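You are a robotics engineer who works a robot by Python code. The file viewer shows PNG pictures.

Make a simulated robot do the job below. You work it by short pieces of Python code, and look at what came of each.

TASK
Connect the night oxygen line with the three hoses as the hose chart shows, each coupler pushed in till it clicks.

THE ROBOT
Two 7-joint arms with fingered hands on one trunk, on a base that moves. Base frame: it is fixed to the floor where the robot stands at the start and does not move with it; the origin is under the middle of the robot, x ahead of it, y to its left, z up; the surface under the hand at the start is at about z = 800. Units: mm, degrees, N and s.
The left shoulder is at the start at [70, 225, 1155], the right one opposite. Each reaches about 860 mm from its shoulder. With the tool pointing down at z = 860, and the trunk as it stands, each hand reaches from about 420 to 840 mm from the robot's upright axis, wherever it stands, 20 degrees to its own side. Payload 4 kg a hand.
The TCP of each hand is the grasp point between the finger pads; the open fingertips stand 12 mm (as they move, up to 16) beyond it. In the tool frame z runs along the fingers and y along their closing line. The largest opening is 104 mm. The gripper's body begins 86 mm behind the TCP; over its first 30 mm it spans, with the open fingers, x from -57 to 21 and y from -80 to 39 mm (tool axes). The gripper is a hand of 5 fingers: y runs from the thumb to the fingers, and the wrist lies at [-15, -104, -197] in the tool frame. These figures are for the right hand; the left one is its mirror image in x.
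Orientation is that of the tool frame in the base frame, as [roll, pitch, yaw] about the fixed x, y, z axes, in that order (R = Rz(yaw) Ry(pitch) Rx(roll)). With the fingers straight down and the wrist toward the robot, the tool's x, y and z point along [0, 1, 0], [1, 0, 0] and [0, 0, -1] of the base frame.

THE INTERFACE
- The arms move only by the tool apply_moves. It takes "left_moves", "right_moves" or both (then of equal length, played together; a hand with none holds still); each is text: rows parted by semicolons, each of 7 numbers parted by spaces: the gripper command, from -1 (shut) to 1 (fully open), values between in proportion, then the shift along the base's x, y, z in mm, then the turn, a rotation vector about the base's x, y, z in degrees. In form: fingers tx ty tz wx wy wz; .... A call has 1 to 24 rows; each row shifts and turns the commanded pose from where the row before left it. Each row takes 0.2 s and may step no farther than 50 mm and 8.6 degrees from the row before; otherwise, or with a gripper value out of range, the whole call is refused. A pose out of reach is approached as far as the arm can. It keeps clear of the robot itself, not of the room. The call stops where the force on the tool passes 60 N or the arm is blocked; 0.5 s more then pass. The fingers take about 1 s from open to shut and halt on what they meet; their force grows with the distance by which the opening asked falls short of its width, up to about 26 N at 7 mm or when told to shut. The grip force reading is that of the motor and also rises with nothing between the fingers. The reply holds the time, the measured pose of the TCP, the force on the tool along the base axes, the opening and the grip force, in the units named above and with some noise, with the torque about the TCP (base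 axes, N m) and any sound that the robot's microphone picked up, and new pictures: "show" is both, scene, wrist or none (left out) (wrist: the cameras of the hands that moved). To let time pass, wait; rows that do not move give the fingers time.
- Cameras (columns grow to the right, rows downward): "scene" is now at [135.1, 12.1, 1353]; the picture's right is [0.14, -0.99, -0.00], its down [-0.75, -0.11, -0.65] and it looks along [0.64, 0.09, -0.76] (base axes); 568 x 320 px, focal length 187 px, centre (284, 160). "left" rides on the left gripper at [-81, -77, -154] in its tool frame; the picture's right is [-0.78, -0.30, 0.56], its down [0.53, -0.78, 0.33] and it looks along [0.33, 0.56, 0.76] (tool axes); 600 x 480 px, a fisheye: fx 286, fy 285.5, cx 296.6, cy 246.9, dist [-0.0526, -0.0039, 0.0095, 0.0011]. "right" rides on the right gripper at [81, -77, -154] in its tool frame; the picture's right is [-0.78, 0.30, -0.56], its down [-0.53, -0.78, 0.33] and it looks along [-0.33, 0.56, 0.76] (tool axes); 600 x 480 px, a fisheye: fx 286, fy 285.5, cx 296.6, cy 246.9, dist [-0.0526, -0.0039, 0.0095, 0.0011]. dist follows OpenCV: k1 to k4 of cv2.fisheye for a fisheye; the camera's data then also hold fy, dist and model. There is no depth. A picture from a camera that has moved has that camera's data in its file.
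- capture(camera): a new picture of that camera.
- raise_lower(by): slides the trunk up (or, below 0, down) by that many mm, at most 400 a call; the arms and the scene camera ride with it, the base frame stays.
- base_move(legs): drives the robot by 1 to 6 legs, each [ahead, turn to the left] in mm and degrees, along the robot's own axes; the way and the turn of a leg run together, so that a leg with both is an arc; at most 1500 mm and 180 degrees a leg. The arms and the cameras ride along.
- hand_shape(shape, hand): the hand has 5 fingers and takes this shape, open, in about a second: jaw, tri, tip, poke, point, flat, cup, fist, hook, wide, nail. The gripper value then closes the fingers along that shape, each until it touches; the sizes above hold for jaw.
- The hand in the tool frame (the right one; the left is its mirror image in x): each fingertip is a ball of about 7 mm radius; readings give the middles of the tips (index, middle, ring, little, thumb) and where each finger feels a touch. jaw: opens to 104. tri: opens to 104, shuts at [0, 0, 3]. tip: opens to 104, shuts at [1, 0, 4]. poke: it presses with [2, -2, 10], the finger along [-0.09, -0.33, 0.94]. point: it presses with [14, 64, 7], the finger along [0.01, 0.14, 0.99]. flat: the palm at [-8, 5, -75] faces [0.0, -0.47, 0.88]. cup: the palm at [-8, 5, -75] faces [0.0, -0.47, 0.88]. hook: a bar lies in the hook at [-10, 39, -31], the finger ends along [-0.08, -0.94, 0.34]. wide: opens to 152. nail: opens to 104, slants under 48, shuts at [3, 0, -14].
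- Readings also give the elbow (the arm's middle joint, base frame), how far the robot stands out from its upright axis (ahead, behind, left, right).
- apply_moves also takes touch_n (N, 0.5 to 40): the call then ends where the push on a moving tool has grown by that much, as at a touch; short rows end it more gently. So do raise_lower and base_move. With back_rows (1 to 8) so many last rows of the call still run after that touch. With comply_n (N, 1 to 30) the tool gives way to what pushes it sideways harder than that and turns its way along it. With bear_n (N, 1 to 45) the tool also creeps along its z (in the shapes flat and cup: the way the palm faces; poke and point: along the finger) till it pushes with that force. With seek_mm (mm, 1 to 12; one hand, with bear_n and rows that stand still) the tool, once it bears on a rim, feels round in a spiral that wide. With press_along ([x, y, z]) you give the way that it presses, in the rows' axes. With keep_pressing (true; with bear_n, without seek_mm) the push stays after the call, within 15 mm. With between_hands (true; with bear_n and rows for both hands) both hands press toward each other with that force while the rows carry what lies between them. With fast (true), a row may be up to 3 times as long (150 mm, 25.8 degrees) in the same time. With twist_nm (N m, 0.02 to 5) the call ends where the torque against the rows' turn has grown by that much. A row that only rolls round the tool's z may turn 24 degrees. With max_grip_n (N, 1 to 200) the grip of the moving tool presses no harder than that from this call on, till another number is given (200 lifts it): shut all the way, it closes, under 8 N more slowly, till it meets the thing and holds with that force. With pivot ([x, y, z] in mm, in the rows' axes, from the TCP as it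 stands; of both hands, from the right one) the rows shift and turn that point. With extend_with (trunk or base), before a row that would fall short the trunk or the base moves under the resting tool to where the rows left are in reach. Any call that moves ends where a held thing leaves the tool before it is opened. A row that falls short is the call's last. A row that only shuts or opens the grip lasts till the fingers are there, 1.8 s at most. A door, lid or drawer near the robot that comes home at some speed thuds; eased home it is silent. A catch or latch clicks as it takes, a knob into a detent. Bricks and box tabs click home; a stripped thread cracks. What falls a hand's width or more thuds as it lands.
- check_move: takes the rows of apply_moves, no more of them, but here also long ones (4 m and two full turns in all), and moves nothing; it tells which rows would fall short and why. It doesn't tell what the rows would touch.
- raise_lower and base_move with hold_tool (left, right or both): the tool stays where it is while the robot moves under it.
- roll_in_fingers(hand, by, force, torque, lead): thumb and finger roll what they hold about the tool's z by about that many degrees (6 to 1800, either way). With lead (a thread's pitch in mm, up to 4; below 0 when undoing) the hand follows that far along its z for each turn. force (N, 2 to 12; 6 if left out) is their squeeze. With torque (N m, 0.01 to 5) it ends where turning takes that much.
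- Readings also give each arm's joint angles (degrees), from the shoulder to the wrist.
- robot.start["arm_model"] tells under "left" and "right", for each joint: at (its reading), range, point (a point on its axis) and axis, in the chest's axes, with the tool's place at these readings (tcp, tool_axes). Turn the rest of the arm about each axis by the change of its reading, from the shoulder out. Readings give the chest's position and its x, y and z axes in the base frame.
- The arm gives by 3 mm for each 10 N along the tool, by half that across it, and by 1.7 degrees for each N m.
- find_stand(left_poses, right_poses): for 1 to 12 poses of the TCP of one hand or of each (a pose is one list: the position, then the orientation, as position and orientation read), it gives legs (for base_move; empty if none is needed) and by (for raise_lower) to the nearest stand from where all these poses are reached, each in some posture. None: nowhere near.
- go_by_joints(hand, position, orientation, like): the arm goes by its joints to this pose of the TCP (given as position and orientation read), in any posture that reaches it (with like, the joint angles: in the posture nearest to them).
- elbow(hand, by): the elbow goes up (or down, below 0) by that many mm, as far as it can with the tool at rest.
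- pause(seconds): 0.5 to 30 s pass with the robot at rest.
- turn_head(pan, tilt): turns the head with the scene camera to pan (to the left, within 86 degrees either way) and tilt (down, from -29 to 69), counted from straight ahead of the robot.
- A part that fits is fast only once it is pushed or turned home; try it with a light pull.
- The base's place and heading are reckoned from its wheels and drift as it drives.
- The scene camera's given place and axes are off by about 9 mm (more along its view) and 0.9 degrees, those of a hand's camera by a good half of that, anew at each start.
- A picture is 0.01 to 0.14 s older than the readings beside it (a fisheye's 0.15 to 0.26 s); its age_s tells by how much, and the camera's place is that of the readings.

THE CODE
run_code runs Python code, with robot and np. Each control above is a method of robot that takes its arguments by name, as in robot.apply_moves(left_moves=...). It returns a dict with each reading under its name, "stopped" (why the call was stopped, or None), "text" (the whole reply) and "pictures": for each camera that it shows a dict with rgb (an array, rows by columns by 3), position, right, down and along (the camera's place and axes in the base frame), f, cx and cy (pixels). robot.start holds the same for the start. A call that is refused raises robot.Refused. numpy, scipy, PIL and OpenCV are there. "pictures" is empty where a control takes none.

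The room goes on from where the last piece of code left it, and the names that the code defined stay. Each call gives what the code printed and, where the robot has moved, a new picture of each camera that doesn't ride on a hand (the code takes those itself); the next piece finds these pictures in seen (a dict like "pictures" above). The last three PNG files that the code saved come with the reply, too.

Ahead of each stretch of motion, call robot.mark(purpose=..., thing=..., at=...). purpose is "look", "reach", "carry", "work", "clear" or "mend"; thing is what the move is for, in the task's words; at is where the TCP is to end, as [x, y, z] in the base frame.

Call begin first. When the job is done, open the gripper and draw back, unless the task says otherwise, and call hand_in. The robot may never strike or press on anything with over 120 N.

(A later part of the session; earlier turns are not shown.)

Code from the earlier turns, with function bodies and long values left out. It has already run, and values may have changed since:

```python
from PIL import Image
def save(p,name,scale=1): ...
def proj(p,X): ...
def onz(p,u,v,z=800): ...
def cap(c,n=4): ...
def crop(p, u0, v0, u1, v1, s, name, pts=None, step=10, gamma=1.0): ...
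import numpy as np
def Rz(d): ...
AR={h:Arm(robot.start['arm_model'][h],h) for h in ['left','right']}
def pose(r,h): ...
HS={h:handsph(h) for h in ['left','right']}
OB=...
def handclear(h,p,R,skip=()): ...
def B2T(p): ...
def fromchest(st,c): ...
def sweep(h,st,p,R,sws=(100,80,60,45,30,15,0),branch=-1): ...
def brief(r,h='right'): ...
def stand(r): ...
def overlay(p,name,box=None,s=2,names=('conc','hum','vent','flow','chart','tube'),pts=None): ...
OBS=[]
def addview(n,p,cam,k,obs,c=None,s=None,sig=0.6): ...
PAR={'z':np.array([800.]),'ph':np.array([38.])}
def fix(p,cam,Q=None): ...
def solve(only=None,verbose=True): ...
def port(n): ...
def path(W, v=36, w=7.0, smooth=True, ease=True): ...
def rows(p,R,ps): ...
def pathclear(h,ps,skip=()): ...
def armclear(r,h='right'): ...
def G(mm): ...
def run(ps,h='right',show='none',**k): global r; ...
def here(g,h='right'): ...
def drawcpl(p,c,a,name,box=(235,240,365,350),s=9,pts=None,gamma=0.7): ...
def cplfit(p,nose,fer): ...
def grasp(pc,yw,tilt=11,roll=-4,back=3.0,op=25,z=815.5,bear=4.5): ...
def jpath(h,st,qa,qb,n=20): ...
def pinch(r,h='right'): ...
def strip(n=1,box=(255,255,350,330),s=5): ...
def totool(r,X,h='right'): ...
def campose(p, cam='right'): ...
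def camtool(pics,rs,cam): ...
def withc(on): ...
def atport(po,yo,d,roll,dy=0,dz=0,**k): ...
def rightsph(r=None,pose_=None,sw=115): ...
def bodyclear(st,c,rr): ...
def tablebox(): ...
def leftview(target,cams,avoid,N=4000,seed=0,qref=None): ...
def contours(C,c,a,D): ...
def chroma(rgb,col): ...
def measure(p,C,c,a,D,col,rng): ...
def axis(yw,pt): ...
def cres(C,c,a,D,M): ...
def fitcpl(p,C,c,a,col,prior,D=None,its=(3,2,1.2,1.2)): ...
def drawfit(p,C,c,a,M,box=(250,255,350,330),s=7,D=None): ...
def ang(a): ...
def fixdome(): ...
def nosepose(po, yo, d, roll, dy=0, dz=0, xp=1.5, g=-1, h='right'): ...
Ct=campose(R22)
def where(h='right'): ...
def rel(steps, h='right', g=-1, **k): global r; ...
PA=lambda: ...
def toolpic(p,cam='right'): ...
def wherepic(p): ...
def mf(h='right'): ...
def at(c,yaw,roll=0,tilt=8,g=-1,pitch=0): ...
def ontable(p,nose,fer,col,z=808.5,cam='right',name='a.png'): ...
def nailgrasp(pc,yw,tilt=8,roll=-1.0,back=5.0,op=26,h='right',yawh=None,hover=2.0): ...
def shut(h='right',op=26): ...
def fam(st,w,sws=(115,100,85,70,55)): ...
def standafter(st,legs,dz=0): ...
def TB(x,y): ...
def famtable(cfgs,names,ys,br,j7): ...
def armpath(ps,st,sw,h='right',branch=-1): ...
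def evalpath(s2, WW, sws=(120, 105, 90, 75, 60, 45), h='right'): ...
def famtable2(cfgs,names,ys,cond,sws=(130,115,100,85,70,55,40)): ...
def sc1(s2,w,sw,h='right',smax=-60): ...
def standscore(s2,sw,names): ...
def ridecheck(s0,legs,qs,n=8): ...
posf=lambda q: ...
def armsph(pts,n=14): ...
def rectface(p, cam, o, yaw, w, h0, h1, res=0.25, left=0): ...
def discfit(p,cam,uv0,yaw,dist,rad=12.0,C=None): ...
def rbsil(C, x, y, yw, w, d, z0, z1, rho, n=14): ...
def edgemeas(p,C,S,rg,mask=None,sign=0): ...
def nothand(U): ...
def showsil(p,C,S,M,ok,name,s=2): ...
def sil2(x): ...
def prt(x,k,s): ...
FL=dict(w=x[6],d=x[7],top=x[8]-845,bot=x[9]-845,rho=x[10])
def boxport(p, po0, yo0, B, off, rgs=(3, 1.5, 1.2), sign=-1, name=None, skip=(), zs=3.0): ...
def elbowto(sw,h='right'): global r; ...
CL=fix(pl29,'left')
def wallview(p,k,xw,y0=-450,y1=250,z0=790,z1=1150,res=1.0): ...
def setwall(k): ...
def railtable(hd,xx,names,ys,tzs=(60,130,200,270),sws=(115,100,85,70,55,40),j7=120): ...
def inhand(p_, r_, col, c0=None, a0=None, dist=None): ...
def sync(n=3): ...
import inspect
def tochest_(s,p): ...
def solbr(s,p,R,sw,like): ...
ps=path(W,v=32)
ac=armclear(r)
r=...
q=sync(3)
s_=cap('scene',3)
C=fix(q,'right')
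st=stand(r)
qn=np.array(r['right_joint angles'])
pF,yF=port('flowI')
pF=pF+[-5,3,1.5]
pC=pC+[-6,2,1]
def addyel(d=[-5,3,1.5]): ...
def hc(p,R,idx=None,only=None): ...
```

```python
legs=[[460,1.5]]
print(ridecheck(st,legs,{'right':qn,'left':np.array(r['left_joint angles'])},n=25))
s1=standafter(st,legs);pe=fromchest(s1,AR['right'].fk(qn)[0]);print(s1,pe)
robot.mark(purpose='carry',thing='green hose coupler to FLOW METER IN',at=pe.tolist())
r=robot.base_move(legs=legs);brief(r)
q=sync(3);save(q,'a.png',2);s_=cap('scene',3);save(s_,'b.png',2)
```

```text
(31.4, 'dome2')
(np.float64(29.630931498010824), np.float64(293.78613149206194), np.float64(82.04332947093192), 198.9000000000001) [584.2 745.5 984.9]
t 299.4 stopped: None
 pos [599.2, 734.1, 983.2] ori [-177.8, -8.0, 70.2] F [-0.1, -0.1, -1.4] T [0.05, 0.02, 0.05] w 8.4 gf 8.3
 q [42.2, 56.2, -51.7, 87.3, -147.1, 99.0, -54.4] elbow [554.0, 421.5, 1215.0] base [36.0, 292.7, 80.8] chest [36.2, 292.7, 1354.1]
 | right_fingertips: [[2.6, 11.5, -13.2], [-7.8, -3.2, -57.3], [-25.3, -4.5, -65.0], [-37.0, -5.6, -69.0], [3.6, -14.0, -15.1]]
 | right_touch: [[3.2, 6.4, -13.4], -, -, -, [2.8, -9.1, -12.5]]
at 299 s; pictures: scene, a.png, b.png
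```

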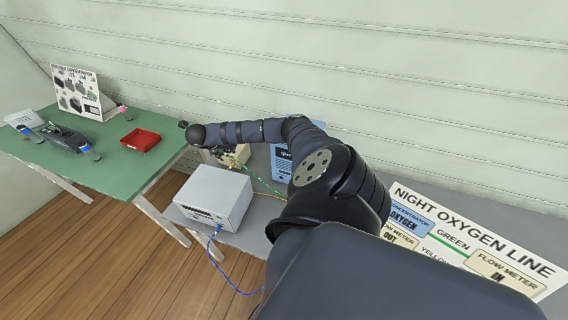

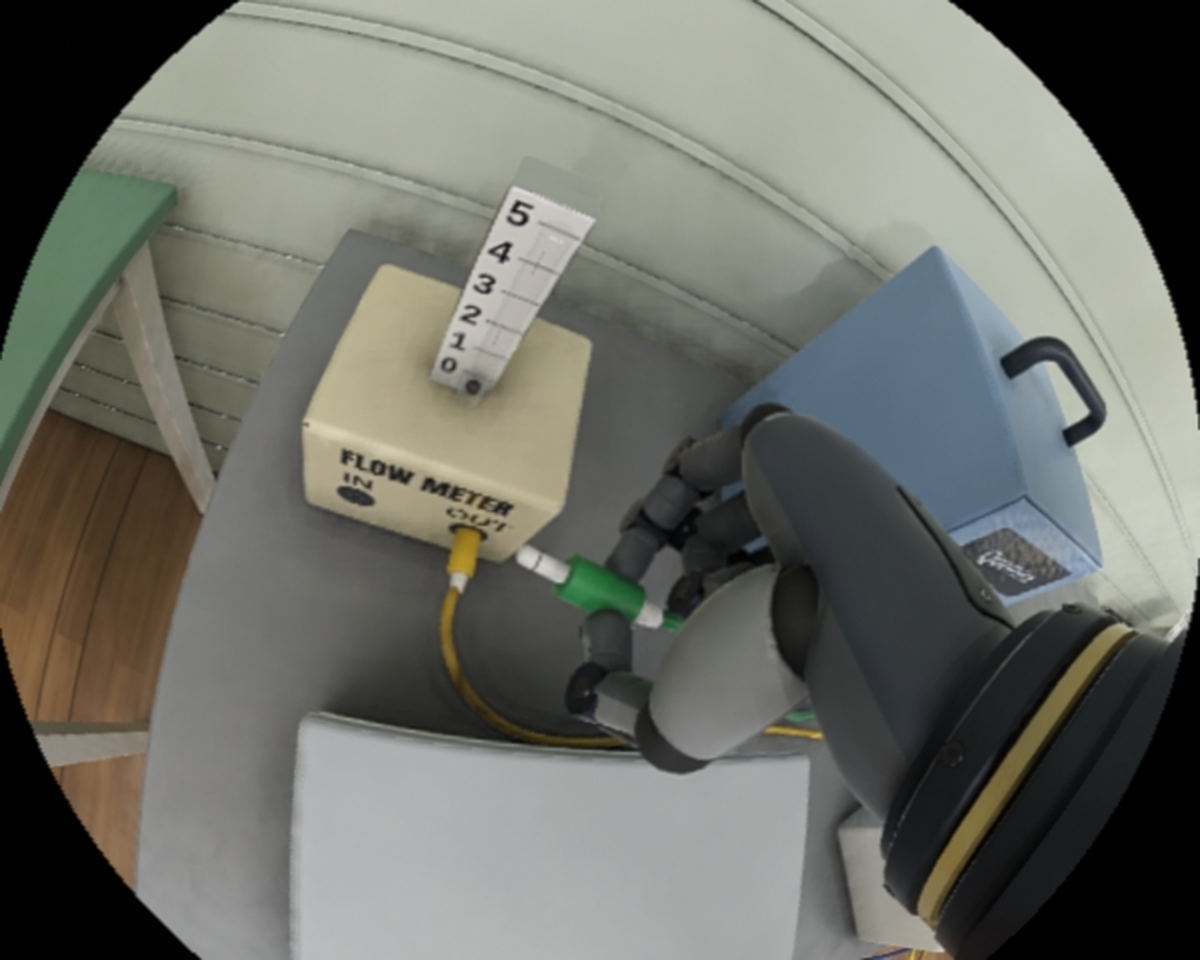

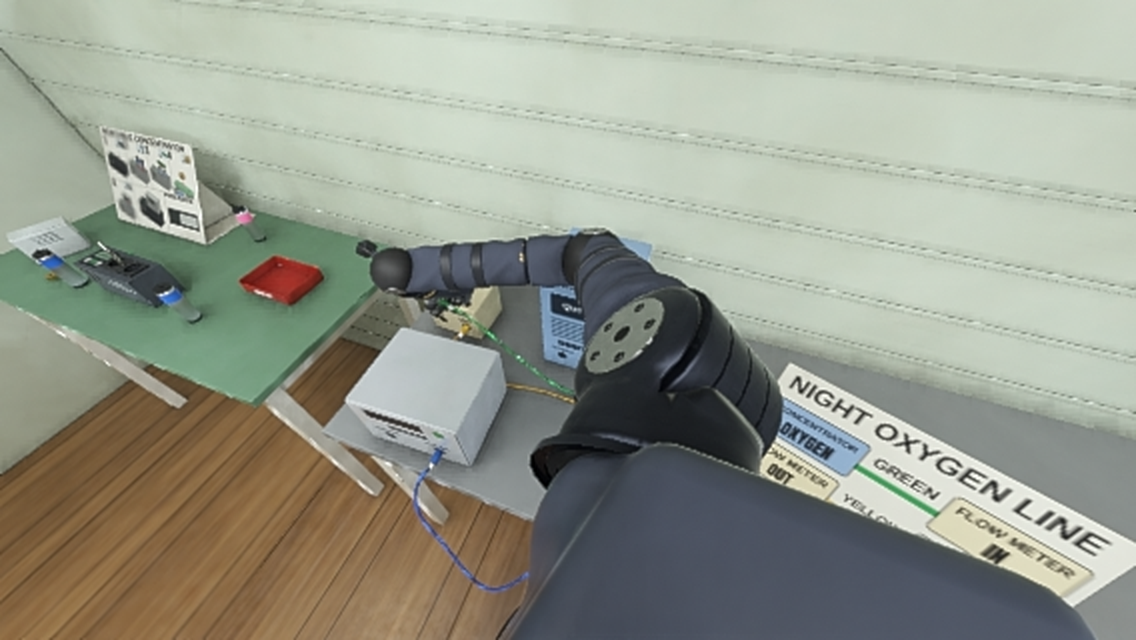

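```python
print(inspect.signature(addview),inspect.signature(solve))
V=[k for k in globals() if k.isupper() and isinstance(globals()[k],(dict,list))];print(V)
for nm in ('VIEWS','VW','OBS','LM'):
    if nm in globals():
        o=globals()[nm];print(nm,type(o),len(o))
print(list(PAR))
PAR['st6']=np.array(PAR['st5']).copy()
overlay(fix(q,'right'),'a.png',s=2)
lp=cap('left',2);save(lp,'b.png',1)
```

```text
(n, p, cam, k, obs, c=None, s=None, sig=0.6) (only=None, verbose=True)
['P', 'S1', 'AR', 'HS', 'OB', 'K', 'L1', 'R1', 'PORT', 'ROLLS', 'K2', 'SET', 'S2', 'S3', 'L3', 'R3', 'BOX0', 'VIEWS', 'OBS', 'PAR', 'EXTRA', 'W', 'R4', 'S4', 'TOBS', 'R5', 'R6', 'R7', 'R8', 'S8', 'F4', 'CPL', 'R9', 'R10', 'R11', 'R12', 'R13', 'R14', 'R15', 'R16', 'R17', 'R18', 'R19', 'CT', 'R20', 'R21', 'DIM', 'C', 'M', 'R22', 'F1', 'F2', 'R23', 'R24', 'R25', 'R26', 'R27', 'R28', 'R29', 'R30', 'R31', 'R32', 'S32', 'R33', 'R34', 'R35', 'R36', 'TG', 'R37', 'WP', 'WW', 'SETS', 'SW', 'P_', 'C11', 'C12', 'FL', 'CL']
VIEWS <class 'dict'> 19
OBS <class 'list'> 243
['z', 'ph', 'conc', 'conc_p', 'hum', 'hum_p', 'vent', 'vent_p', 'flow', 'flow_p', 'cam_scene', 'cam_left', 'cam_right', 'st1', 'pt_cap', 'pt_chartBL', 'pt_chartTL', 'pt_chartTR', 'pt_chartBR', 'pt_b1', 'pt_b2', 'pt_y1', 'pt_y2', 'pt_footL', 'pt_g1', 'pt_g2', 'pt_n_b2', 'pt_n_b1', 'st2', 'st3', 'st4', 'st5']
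at 299 s; pictures: a.png, b.png
```

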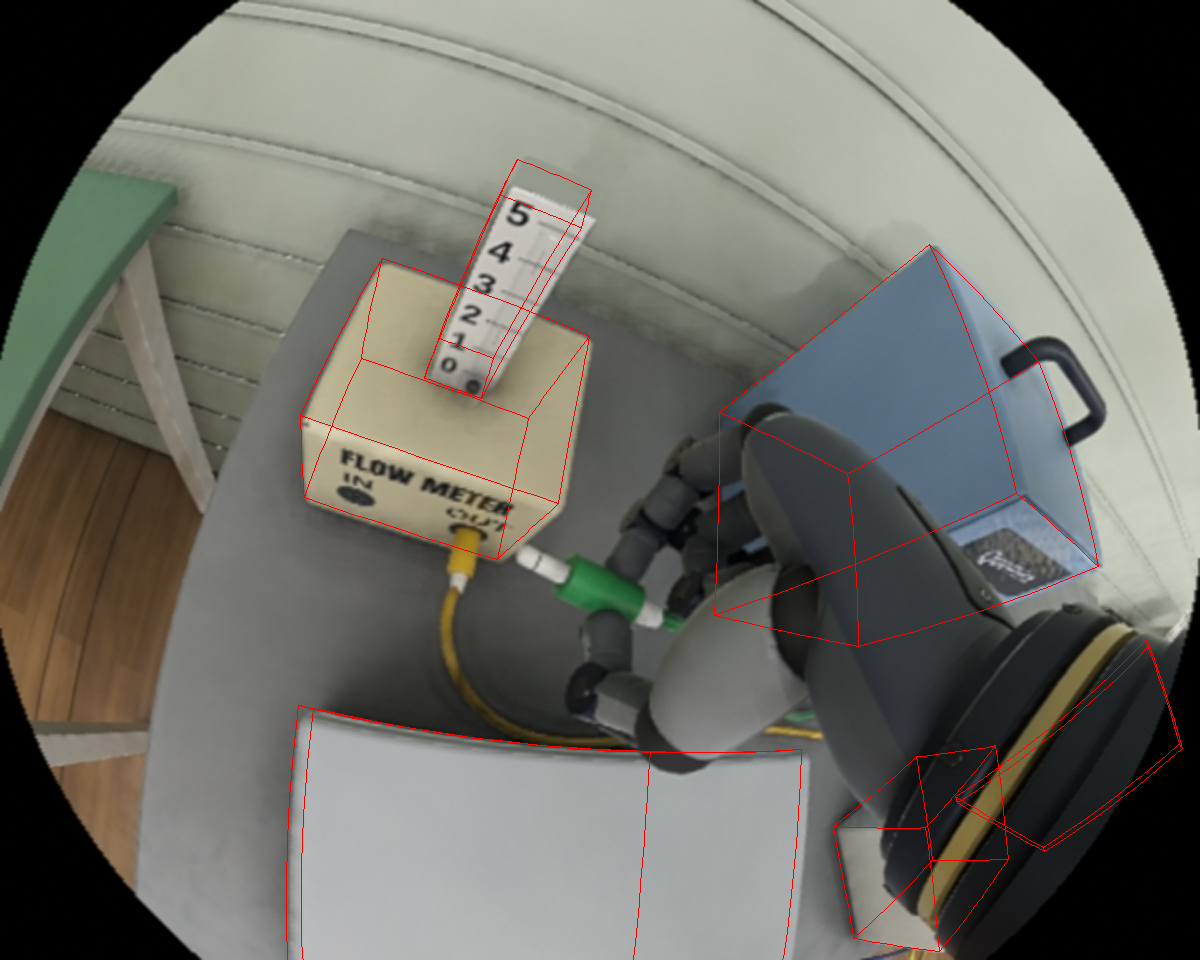

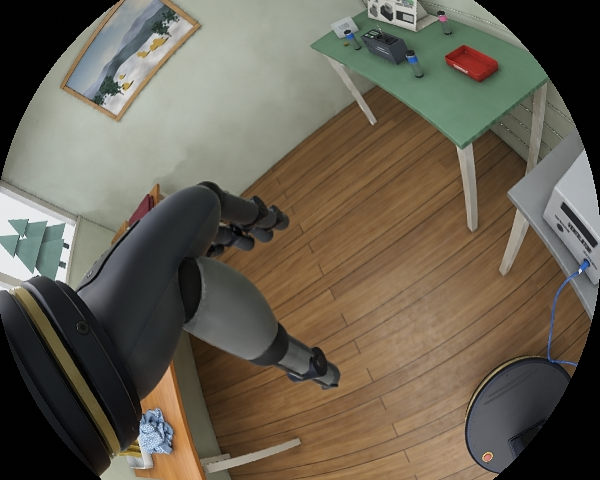

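```python
print([o for o in OBS[-8:]])
st=stand(r);print(st,B2T(np.array([st[0],st[1],0])))
def ray(C,u,v):
    P0=onz(C,u,v,0);o=np.array(C['position'],float);d=P0-o;return o,d/np.linalg.norm(d)
Cs=fix(s_,'scene');Cl=fix(lp,'left')
def bluepx(p,box):
    im=p['rgb'].astype(float);m=(im[...,2]>im[...,0]+45)&(im[...,2]>im[...,1]+25);v,u=np.nonzero(m);k=(u>box[0])&(u<box[2])&(v>box[1])&(v<box[3]);return np.c_[u[k],v[k]]
Bl=bluepx(lp,(540,255,600,380))
for u,v in ((209,245),(213,260),(225,278),(238,292),(250,295),(262,289)):
    o,d=ray(Cs,u,v);ts=np.arange(500,1000,2.);P=o+ts[:,None]*d;U=proj(Cl,P)
    dd=np.linalg.norm(U[:,None]-Bl[None],axis=2).min(1);i=dd.argmin();print(P[i].round(),round(dd[i],1),'base-rel',(Rz(-st[2])@(P[i]-[st[0],st[1],0])).round())
crop(lp,440,300,600,480,5,'a.png',gamma=0.6)
```

```text
[('r33', 'hum.FTL', 200.5, 196.0, 0.9), ('r33', 'hum.FTR', 299.5, 115.5, 0.9), ('r33', 'hum.FBL', 202.0, 213.5, 0.9), ('r33', 'chartBL', 293.5, 106.0, 0.9), ('r33', 'chartBR', 461.5, 150.0, 0.9), ('r33', 'chartTR', 521.0, 56.0, 0.9), ('r33', 'vent.FBR', 55.5, 266.5, 0.9), ('r33', 'footL', 291.0, 37.0, 0.9)]
(36.2, 292.7, np.float64(80.86265119090412), 199.0999999999999) [-11.6 294.7]
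Traceback (most recent call last):
  File "code2", line 29, in onz
    o,d=ray(p,u,v); return o+d*(z-o[2])/d[2]
        ~~~^^^^^^^
  File "code209", line 4, in ray
    P0=onz(C,u,v,0);o=np.array(C['position'],float);d=P0-o;return o,d/np.linalg.norm(d)
  File "code2", line 29, in onz
    o,d=ray(p,u,v); return o+d*(z-o[2])/d[2]
        ~~~^^^^^^^
  File "code209", line 4, in ray
    P0=onz(C,u,v,0);o=np.array(C['position'],float);d=P0-o;return o,d/np.linalg.norm(d)
RecursionError: maximum recursion depth exceeded
at 299 s; pictures: none, as the robot has not moved
```

```python
import linecache
src=''.join(linecache.getlines('code2'))
exec(src[src.index('def ray('):src.index('def proj(')])
for u,v in ((209,245),(213,260),(225,278),(238,292),(250,295),(262,289)):
    o,d=ray(Cs,u,v);ts=np.arange(500,1000,2.);P=o+ts[:,None]*d;U=proj(Cl,P)
    dd=np.linalg.norm(U[:,None]-Bl[None],axis=2).min(1);i=dd.argmin();print(P[i].round(),round(dd[i],1),'base-rel',(Rz(-st[2])@(P[i]-[st[0],st[1],0])).round())
crop(lp,440,300,600,480,5,'a.png',gamma=0.6)
```

```text
[281. 682. 829.] 0.1 base-rel [ 423. -180.  829.]
[247. 664. 772.] 0.4 base-rel [ 400. -149.  772.]
[208. 608. 725.] 0.0 base-rel [ 338. -119.  725.]
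[176. 536. 752.] 0.2 base-rel [ 262. -100.  752.]
[189. 517. 586.] 0.3 base-rel [ 246. -116.  586.]
[222. 475. 579.] 0.5 base-rel [ 209. -155.  579.]
at 299 s; pictures: a.png
```

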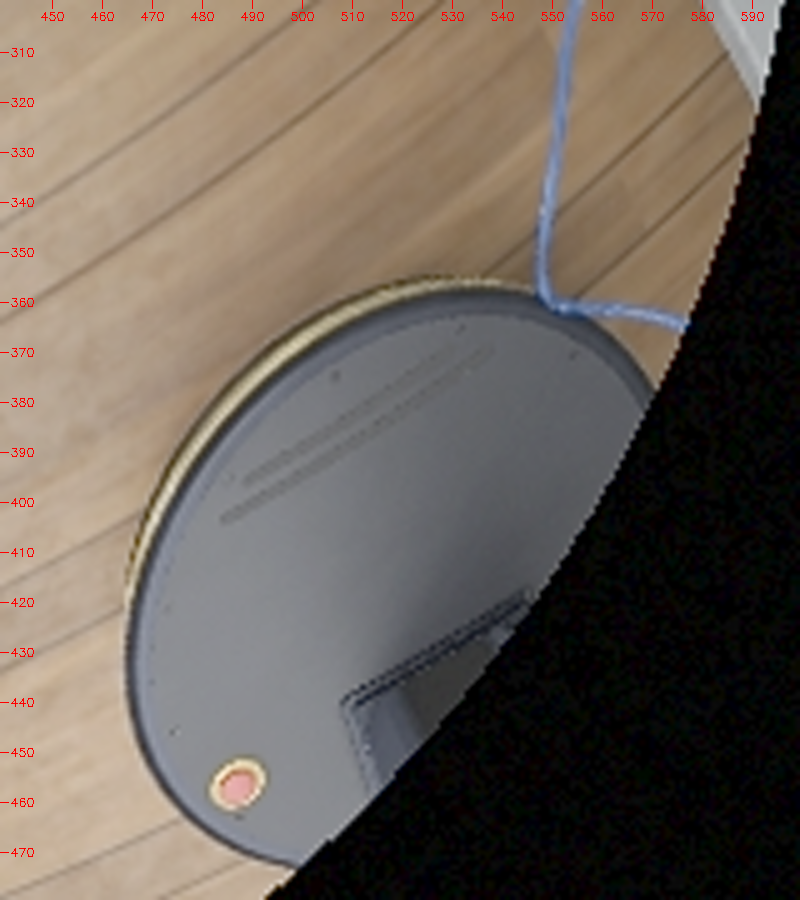

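```python
for z in (150,200,250,300):
    f=lambda u,v:(Rz(-st[2])@(onz(Cl,u,v,z)-[st[0],st[1],0]))[:2].round()
    print(z,'rim',[np.linalg.norm(f(*x)).round() for x in ((466,430),(490,375),(530,358),(565,375))],'col',f(508,440),f(545,419))
qn=np.array(r['right_joint angles']);p,R=pose(r,'right')
for d in (130,150):
    s=standafter(st,[[d,0]])
    W=[here(-1),at([612,760,985],35,9),nosepose(pF,yF,8,16,dy=-15,dz=120,xp=0.3),nosepose(pF,yF,7,17,dz=60,xp=0.3)]
    ps=path(W,v=30)
    for x in armpath(ps+[nosepose(pF,yF,-18,17,xp=0.3)],s,80,branch=1): print(d,x)
```

```text
150 rim [np.float64(261.0), np.float64(267.0), np.float64(261.0), np.float64(273.0)] col [-95.  86.] [-101. -108.]
200 rim [np.float64(260.0), np.float64(273.0), np.float64(262.0), np.float64(262.0)] col [-74.  87.] [ -80. -100.]
250 rim [np.float64(260.0), np.float64(280.0), np.float64(266.0), np.float64(251.0)] col [-54.  88.] [-60. -92.]
300 rim [np.float64(260.0), np.float64(288.0), np.float64(269.0), np.float64(242.0)] col [-34.  89.] [-40. -84.]
130 (0, [600.0, 737.0, 983.0], (47.8, 'vent'), [(22, 162.6, [50.0, 78.0, -77.0, 113.0, -135.0, 93.0, -31.0])])
130 (1, [603.0, 742.0, 980.0], (47.4, 'vent'), [(22, 163.4, [55.0, 76.0, -82.0, 109.0, -131.0, 93.0, -27.0])])
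130 (2, [605.0, 747.0, 978.0], (47.4, 'vent'), [(21, 164.1, [58.0, 75.0, -84.0, 106.0, -127.0, 94.0, -22.0])])
130 (3, [607.0, 751.0, 976.0], (47.8, 'vent'), [(21, 164.9, [60.0, 73.0, -86.0, 103.0, -123.0, 94.0, -18.0])])
130 (4, [609.0, 756.0, 973.0], (48.6, 'vent'), [(21, 165.7, [62.0, 72.0, -87.0, 100.0, -119.0, 94.0, -14.0])])
130 (5, [611.0, 762.0, 971.0], (47.7, 'vent'), [(21, 166.4, [63.0, 70.0, -88.0, 96.0, -116.0, 94.0, -10.0])])
130 (6, [614.0, 770.0, 968.0], (46.2, 'vent'), [(21, 167.6, [65.0, 69.0, -89.0, 93.0, -113.0, 94.0, -6.0])])
130 (7, [617.0, 778.0, 966.0], (41.1, 'vent'), [(22, 169.3, [66.0, 67.0, -89.0, 89.0, -110.0, 93.0, -2.0])])
130 (8, [619.0, 786.0, 963.0], (36.2, 'vent'), [(22, 171.6, [66.0, 65.0, -90.0, 85.0, -107.0, 93.0, 2.0])])
130 (9, [622.0, 796.0, 961.0], (31.2, 'vent'), [(22, 174.7, [67.0, 63.0, -90.0, 80.0, -104.0, 93.0, 6.0])])
130 (10, [625.0, 804.0, 958.0], (27.0, 'vent'), [(23, 172.8, [68.0, 61.0, -90.0, 76.0, -101.0, 92.0, 9.0])])
130 (11, [628.0, 813.0, 956.0], (22.8, 'vent'), [(24, 167.6, [68.0, 60.0, -91.0, 72.0, -98.0, 91.0, 13.0])])
130 (12, [630.0, 821.0, 948.0], (16.2, 'vent'), [(25, 160.6, [68.0, 58.0, -90.0, 68.0, -97.0, 90.0, 15.0])])
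130 (13, [632.0, 828.0, 931.0], (10.8, 'vent'), [(27, 150.0, [66.0, 55.0, -89.0, 63.0, -96.0, 88.0, 15.0])])
130 (14, [634.0, 835.0, 904.0], (5.9, 'vent'), [(29, 136.3, [63.0, 52.0, -88.0, 57.0, -97.0, 86.0, 13.0])])
130 (15, [634.0, 838.0, 893.0], (6.3, 'vent'), [(30, 131.2, [62.0, 50.0, -88.0, 54.0, -98.0, 85.0, 12.0])])
130 (16, [659.0, 835.0, 833.0], (-9.2, 'flow'), [(29, 93.5, [56.0, 40.0, -84.0, 31.0, -98.0, 79.0, -0.0])])
150 (0, [600.0, 737.0, 983.0], (47.8, 'vent'), [(22, 160.6, [38.0, 80.0, -67.0, 116.0, -136.0, 93.0, -31.0])])
150 (1, [603.0, 742.0, 980.0], (47.4, 'vent'), [(21, 161.2, [46.0, 79.0, -74.0, 113.0, -132.0, 94.0, -26.0])])
150 (2, [605.0, 747.0, 978.0], (47.4, 'vent'), [(21, 161.8, [51.0, 77.0, -78.0, 110.0, -128.0, 94.0, -22.0])])
150 (3, [607.0, 751.0, 976.0], (47.8, 'vent'), [(21, 162.3, [54.0, 76.0, -81.0, 107.0, -125.0, 94.0, -17.0])])
150 (4, [609.0, 756.0, 973.0], (48.6, 'vent'), [(21, 162.9, [57.0, 75.0, -83.0, 104.0, -120.0, 94.0, -13.0])])
150 (5, [611.0, 762.0, 971.0], (47.7, 'vent'), [(21, 163.4, [59.0, 73.0, -84.0, 101.0, -117.0, 94.0, -9.0])])
150 (6, [614.0, 770.0, 968.0], (46.2, 'vent'), [(21, 164.4, [61.0, 72.0, -86.0, 97.0, -114.0, 94.0, -5.0])])
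150 (7, [617.0, 778.0, 966.0], (41.1, 'vent'), [(21, 165.9, [63.0, 70.0, -87.0, 93.0, -111.0, 94.0, -1.0])])
150 (8, [619.0, 786.0, 963.0], (36.2, 'vent'), [(22, 167.9, [64.0, 68.0, -88.0, 89.0, -108.0, 93.0, 3.0])])
150 (9, [622.0, 796.0, 961.0], (31.2, 'vent'), [(22, 170.6, [65.0, 66.0, -88.0, 85.0, -105.0, 93.0, 7.0])])
150 (10, [625.0, 804.0, 958.0], (27.0, 'vent'), [(23, 172.5, [66.0, 65.0, -89.0, 82.0, -102.0, 92.0, 11.0])])
150 (11, [628.0, 813.0, 956.0], (22.8, 'vent'), [(24, 167.3, [66.0, 63.0, -89.0, 77.0, -99.0, 91.0, 15.0])])
150 (12, [630.0, 821.0, 948.0], (16.2, 'vent'), [(25, 160.3, [66.0, 61.0, -89.0, 73.0, -98.0, 90.0, 17.0])])
150 (13, [632.0, 828.0, 931.0], (10.8, 'vent'), [(27, 149.7, [64.0, 59.0, -88.0, 69.0, -97.0, 88.0, 18.0])])
150 (14, [634.0, 835.0, 904.0], (5.9, 'vent'), [(29, 135.2, [61.0, 55.0, -87.0, 63.0, -98.0, 86.0, 16.0])])
150 (15, [634.0, 838.0, 893.0], (6.3, 'vent'), [(31, 130.0, [60.0, 54.0, -86.0, 61.0, -99.0, 84.0, 15.0])])
150 (16, [659.0, 835.0, 833.0], (-9.2, 'flow'), [(36, 90.8, [53.0, 46.0, -82.0, 42.0, -100.0, 79.0, 5.0])])
at 299 s; pictures: none, as the robot has not moved
```

```python
r=robot.base_move(legs=[[145,0]],hold_tool='right');brief(r);print(armclear(r))
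q=sync(3);overlay(fix(q,'right'),'a.png',s=2);s_=cap('scene',3);save(s_,'b.png',2)
```

```text
t 303.0 stopped: None
 pos [600.8, 732.1, 983.8] ori [-177.8, -8.0, 70.1] F [0.1, -0.6, -0.2] T [0.0, -0.01, -0.02] w 8.6 gf 8.2
 q [24.2, 79.1, -51.4, 116.8, -139.8, 94.0, -35.7] elbow [617.6, 457.7, 1286.4] base [56.1, 434.5, 80.8] chest [58.9, 433.2, 1352.6]
 | right_fingertips: [[2.3, 10.0, -13.9], [-7.8, -3.2, -57.3], [-25.3, -4.5, -65.0], [-37.0, -5.6, -69.0], [3.6, -14.0, -15.1]]
 | right_touch: [[3.6, 6.1, -13.2], -, -, -, [3.0, -9.2, -14.7]]
('arm', (150.4, 'handle', 5), 'hand', (48.1, 'vent', 15), 'swivel', 83, 'margin', 21)
at 303 s; pictures: scene, a.png, b.png
```

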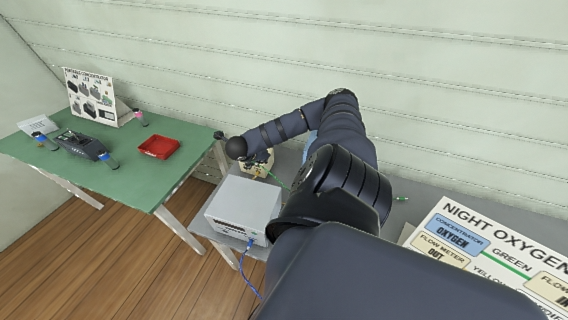

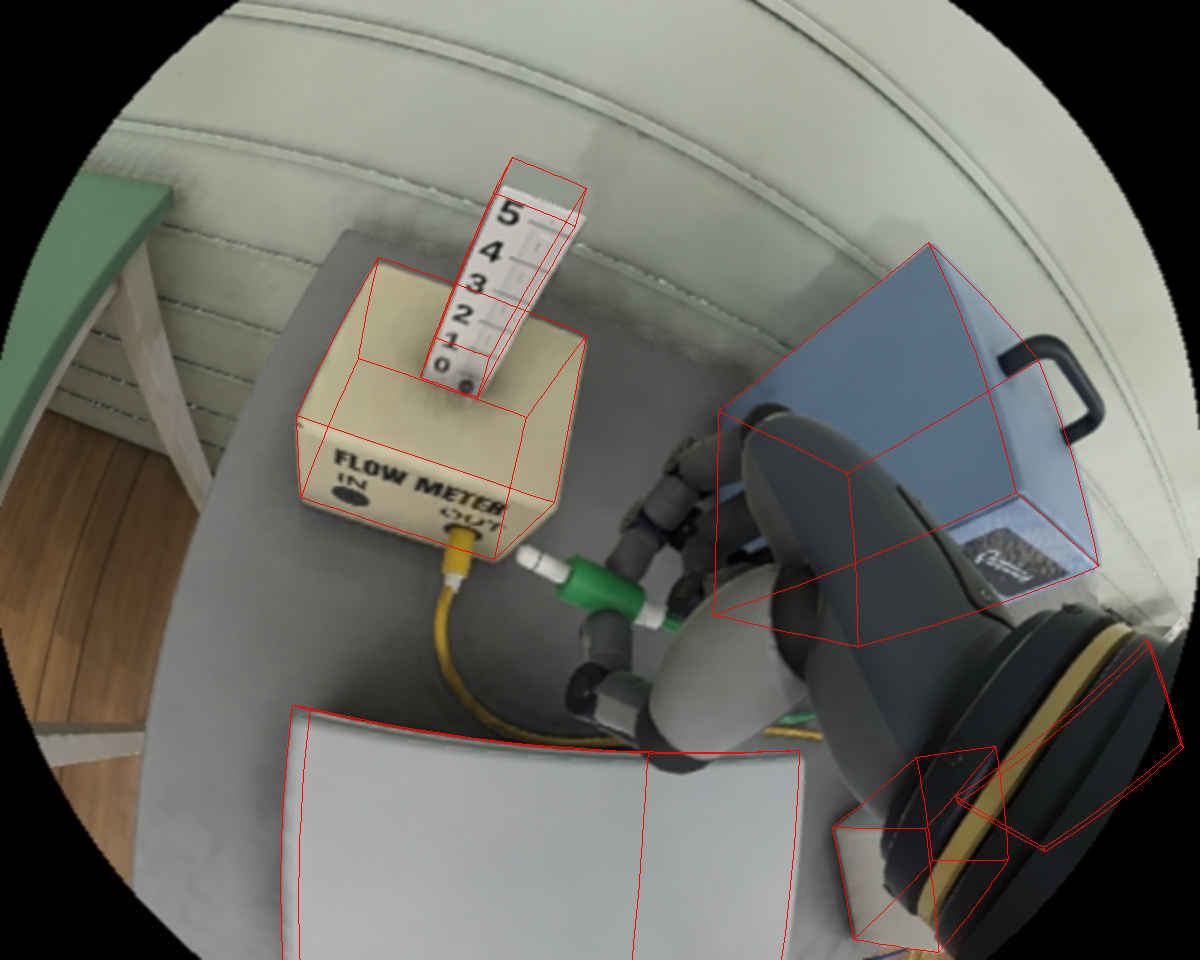

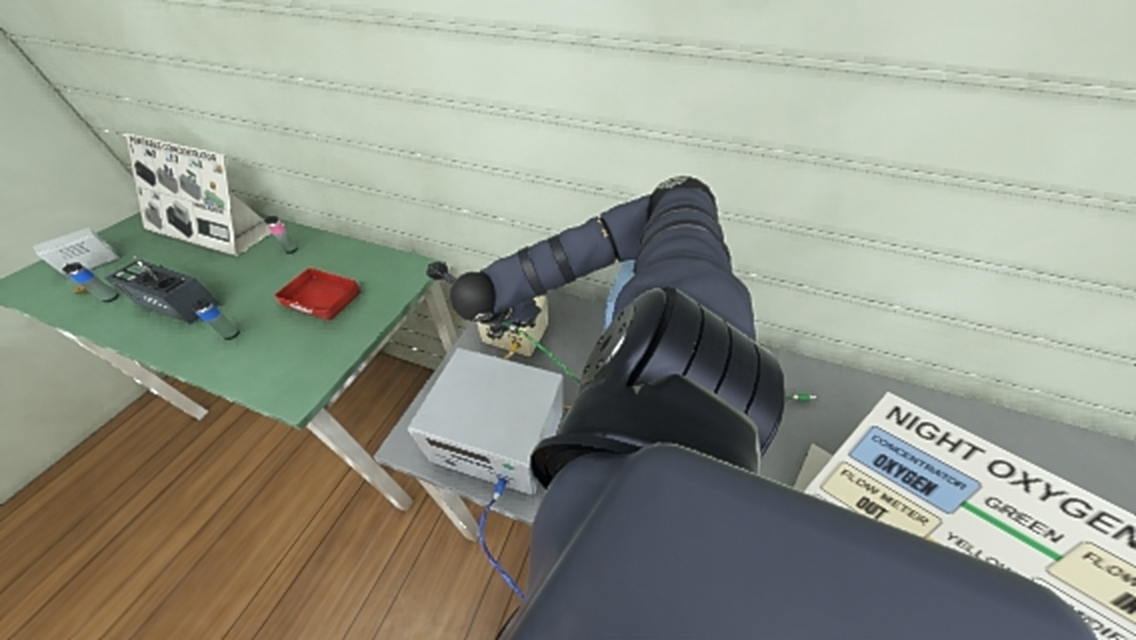

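```python
Cs=fix(s_,'scene');print('trail',onz(Cs,817/2,397/2,808).round(),onz(Cs,790/2,397.5/2,808).round())
print(FL,CL)
v=boxport(q,pF,yF,FL,35,name='a.png')
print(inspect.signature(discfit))
C=fix(q,'right');print(onz(C,351/2,496/2,846.4),onz(C,463/2,531/2,846.4))
```

```text
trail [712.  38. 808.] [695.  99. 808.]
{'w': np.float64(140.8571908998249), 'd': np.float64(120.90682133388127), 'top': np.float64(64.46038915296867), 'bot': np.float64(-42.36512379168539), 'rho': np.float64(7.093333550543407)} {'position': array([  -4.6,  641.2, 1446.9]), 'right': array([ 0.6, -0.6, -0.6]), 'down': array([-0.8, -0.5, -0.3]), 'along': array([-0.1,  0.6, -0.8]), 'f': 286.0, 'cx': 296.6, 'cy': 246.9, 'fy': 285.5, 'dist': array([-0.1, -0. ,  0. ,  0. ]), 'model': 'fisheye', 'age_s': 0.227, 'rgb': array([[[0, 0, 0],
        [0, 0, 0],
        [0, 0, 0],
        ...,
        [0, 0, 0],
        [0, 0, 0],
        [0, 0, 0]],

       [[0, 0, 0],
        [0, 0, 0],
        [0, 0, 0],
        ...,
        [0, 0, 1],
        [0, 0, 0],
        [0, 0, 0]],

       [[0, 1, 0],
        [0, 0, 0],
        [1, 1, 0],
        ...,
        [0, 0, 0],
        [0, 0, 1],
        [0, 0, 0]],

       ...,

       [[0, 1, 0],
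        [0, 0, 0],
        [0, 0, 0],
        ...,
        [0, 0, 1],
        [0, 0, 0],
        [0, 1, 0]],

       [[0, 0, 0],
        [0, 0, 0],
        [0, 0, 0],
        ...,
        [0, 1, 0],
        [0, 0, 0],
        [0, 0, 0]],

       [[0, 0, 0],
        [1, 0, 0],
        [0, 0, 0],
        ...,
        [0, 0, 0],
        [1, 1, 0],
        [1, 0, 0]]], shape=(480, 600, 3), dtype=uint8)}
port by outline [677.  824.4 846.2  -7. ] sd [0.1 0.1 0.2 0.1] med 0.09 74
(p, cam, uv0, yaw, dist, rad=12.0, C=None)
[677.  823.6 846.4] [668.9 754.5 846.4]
at 303 s; pictures: a.png
```

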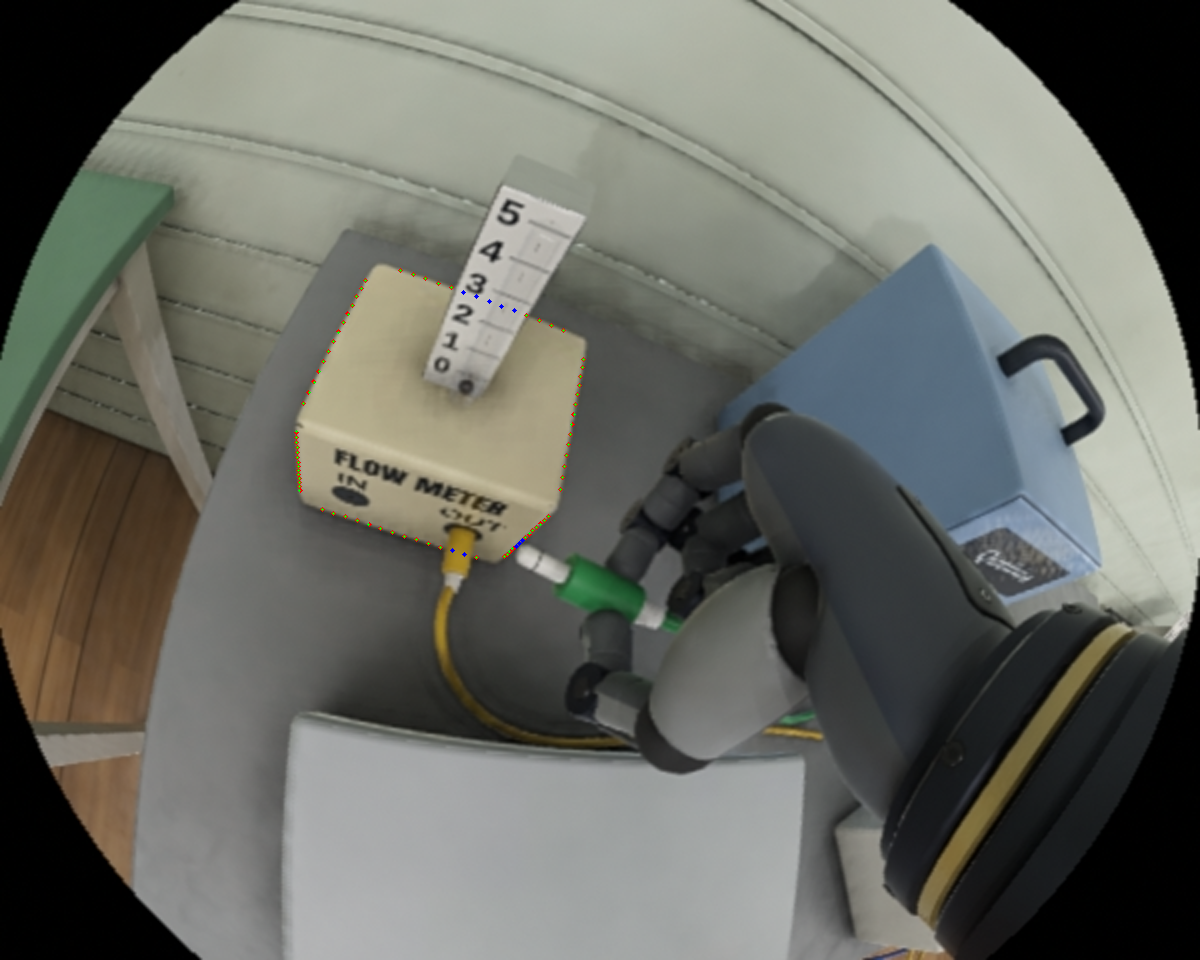

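```python
po=np.array([677.0,824.2,846.3]);yo=-7.0
addyel([-4.9,-1.3,1.6])
c,a,M,e,n=inhand(q,r,'green');NOSE=c+28.9*a;AX=a.copy();print(NOSE,ang(a),e)
st=stand(r);p,R=pose(r,'right')
W=[here(-1),at([612,762,985],35,9),nosepose(po,yo,8,16,dy=-15,dz=118,xp=0.3),nosepose(po,yo,6,17,dz=80,xp=0.3)]
ps=path(W,v=30);print(len(ps),pathclear('right',ps))
ck=robot.check_move(right_moves=rows(p,R,ps+[nosepose(po,yo,6,17,xp=0.3),nosepose(po,yo,-24,17,xp=0.3)]))['text'];print(ck)
if 'every row' in ck:
    robot.mark(purpose='carry',thing='green hose coupler to FLOW METER IN',at=nosepose(po,yo,6,17,xp=0.3)[0].tolist())
    run(ps);brief(r);print(armclear(r))
    q=sync(4);overlay(fix(q,'right'),'a.png',s=2);s_=cap('scene',3);save(s_,'b.png',2)
```

```text
[38.5 -3.2 -9.2] [-3.3  6.4] 0.20301682301884708
15 (11.0, 'vent', 8, 14)
every row is in reach
right fingertips at the last pose, as now bent (base frame): [[664.0, 814.0, 844.0], [649.0, 817.0, 888.0], [631.0, 819.0, 894.0], [619.0, 822.0, 898.0], [668.0, 836.0, 852.0]]
t 306.5 stopped: None
 pos [636.2, 831.8, 913.7] ori [-163.3, -5.5, -11.8] F [0.2, -0.5, -0.5] T [0.01, -0.01, 0.02] w 8.9 gf 9.6
 q [39.9, 49.4, -42.7, 62.4, -122.5, 101.3, 6.0] elbow [556.9, 583.5, 1191.6] base [56.1, 434.4, 80.8] chest [58.6, 434.7, 1354.7]
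 | right_fingertips: [[3.4, 9.8, -13.6], [-7.8, -3.2, -57.3], [-25.3, -4.5, -65.0], [-37.0, -5.6, -69.0], [1.6, -13.9, -14.6]]
 | right_touch: [[2.8, 5.9, -12.6], -, -, -, [3.2, -8.9, -12.6]]
 | right joints allow a turn about the tool's z of: [200.0, -100.0]
('arm', (112.0, 'conc', 5), 'hand', (13.2, 'vent', 8), 'swivel', 110, 'margin', 14)
at 307 s; pictures: scene, a.png, b.png
```

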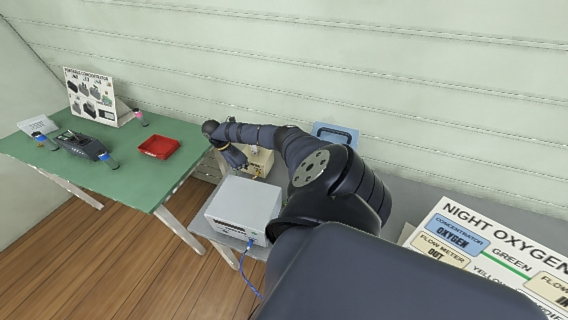

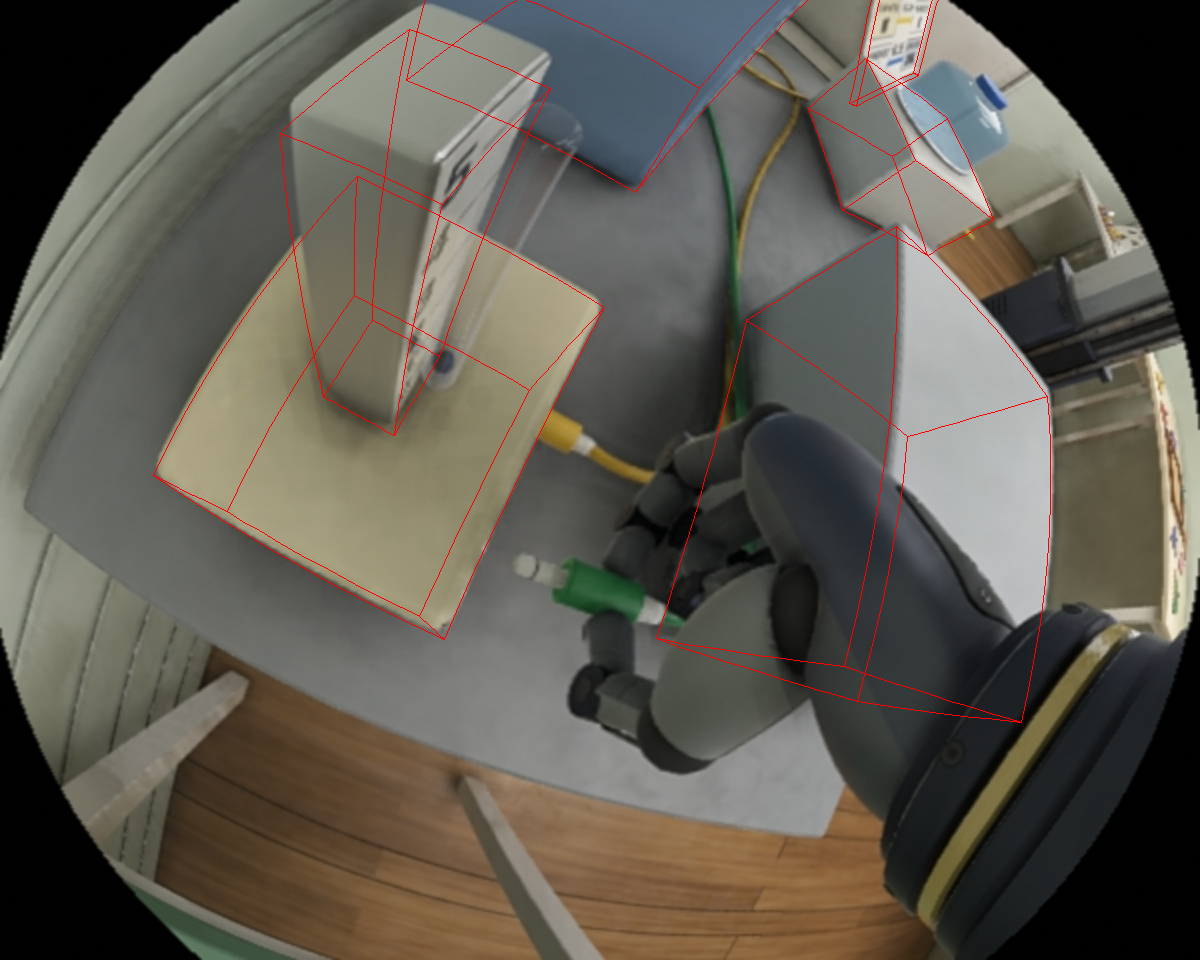

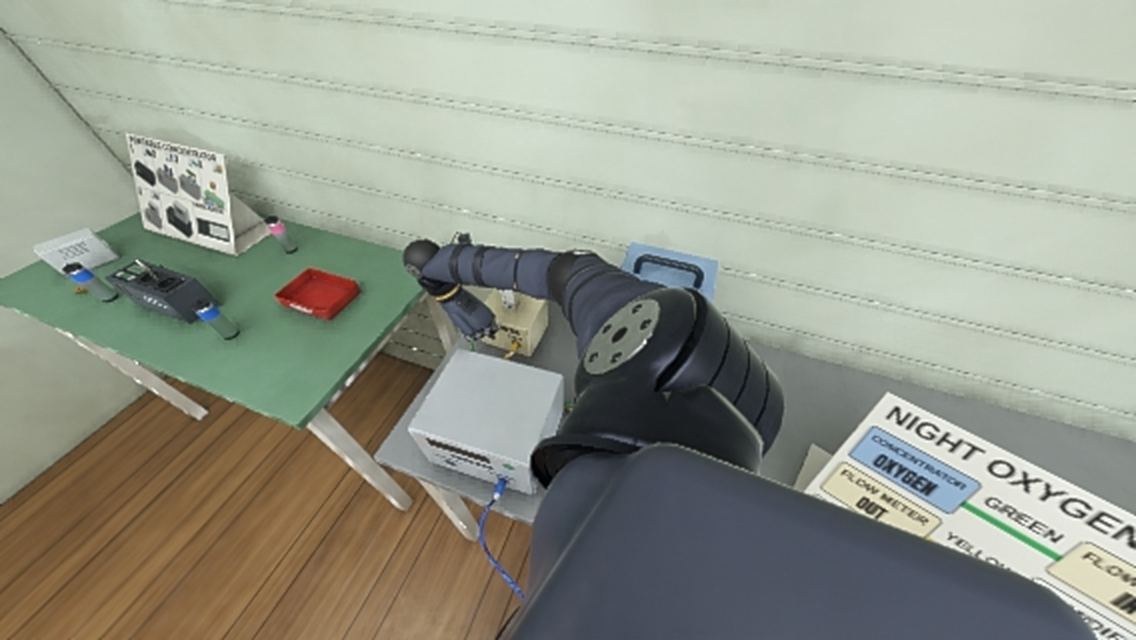

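```python
C=fix(q,'right');print(C['position'])
v=boxport(q,po,yo,FL,35,name='a.png')
zt=v[2]+FL['top']
b1=onz(C,394/2,428/2,zt);b2=onz(C,323/2,396/2,zt);print('bottom FL,BL',b1,b2)
for b,(u,w) in ((b1,(437,165)),(b2,(292,105))):
    o,d=ray(C,u/2,w/2);t=((b-o)[:2]@d[:2])/(d[:2]@d[:2]);print('top',o+t*d)
    ztop=(o+t*d)[2]
for u,w in ((437,165),(292,105),(550,55),(427,3)): print(onz(C,u/2,w/2,ztop),(Rz(-yo)@(onz(C,u/2,w/2,ztop)-v[:3])).round(1))
print('model',Rz(-yo)@(OB['tube'][0]-v[:3]),OB['tube'][2])
c,a,M,e,n=inhand(q,r,'green');print(c+28.9*a,ang(a),e,n)
Image.fromarray(drawfit(q,Ct,c,a,M,box=(240,250,350,335))).save('b.png')
for roll in (10,14,17):
    P_=nosepose(v[:3],v[3],-19,roll,xp=0.3);print(roll,'cam',(Rz(-yo)@(P_[0]+P_[1]@[83,-82,-162]-v[:3])).round())
```

```text
[ 712.3  845.9 1095.3]
port by outline [677.9 822.7 846.7  -6.9] sd [0.2 0.1 0.2 0.1] med 0.06 24
bottom FL,BL [723.4 798.9 911.2] [750.6 797.4 911.2]
top [ 725.1  799.3 1040.7]
top [ 749.   796.2 1040.5]
[ 725.1  799.1 1040.5] [ 49.8 -17.6 193.8]
[ 749.   796.2 1040.5] [ 73.9 -17.7 193.8]
[ 721.2  766.7 1040.5] [ 49.9 -50.3 193.8]
[ 745.3  763.1 1040.5] [ 74.2 -51.  193.8]
model [ 61.1 -32.1 126.9] [14. 16. 62.]
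[38.2 -6.4 -9. ] [-8.9  6.6] 0.19543246318173352 76
10 cam [ 50.  49. 168.]
14 cam [ 50.  37. 171.]
17 cam [ 50.  28. 173.]
at 307 s; pictures: a.png, b.png
```

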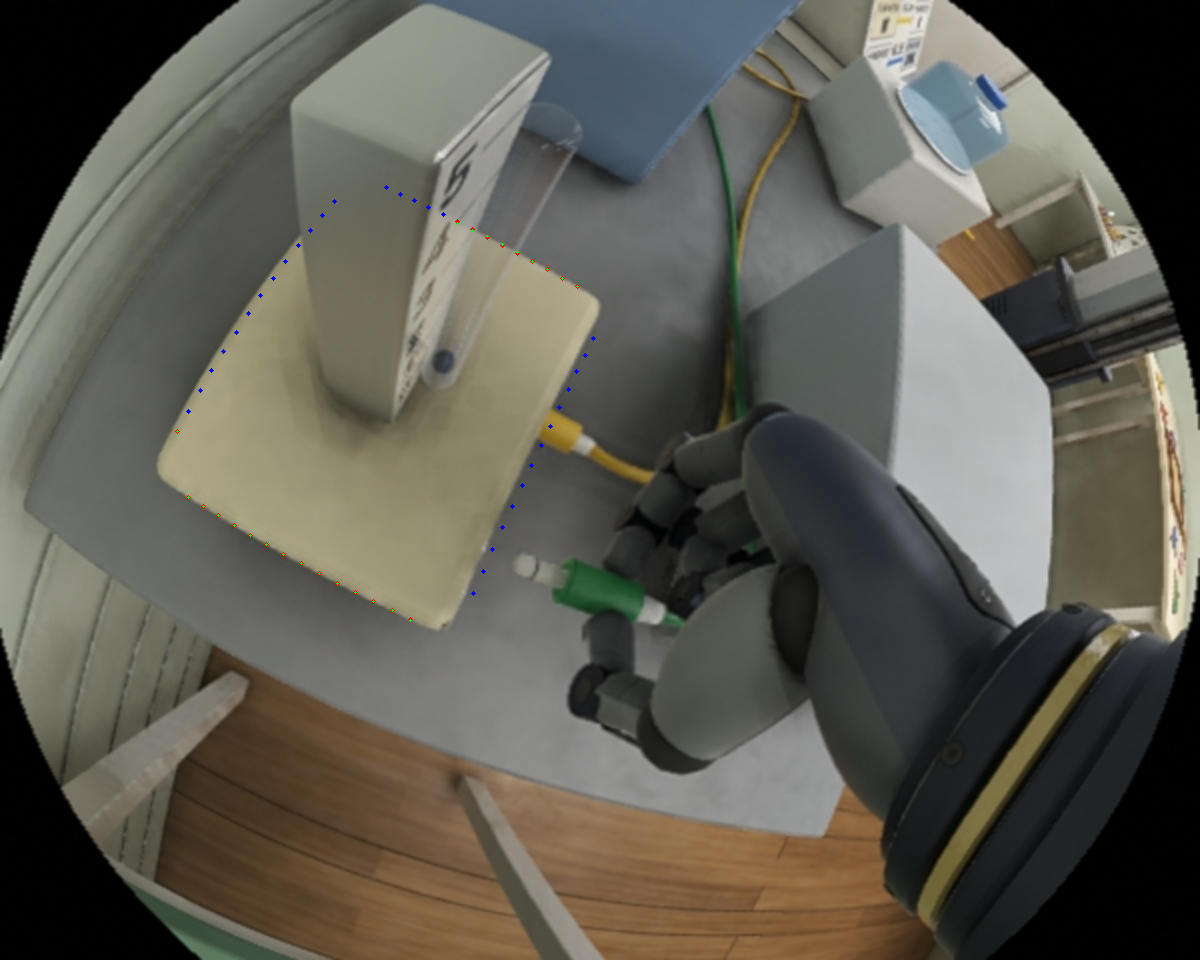

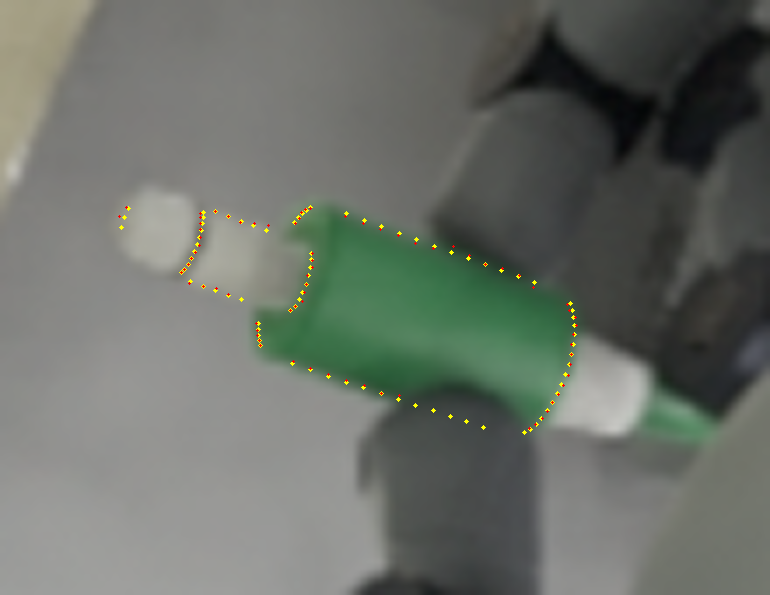

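```python
v2=boxport(q,po+[2,-1,0],yo,FL,35,rgs=(5,3,1.5,1.2),name='a.png')
zt=846.3+FL['top']-2.5
for nm,pts_ in {'front':((589,330),(540,430),(500,520),(462,600)),'back':((290,250),(240,330),(190,410)),'left':((200,503),(300,566),(410,622)),'right':((480,235),(570,283))}.items():
    print(nm,[(Rz(-yo)@(onz(C,u/2,w/2,zt)-po))[:2].round(1).tolist() for u,w in pts_])
crop(q,200,130,330,330,6,'b.png')
```

```text
port by outline [680.4 822.4 846.6  -6.9] sd [0.1 0.1 0.1 0.1] med 0.09 47
front [[4.2, -90.1], [4.0, -44.2], [3.2, -9.1], [3.7, 20.8]]
back [[122.0, -61.0], [119.2, -24.8], [119.8, 8.5]]
left [[99.2, 33.7], [57.2, 34.9], [16.5, 34.9]]
right [[60.6, -104.3], [19.6, -104.9]]
at 307 s; pictures: a.png, b.png
```

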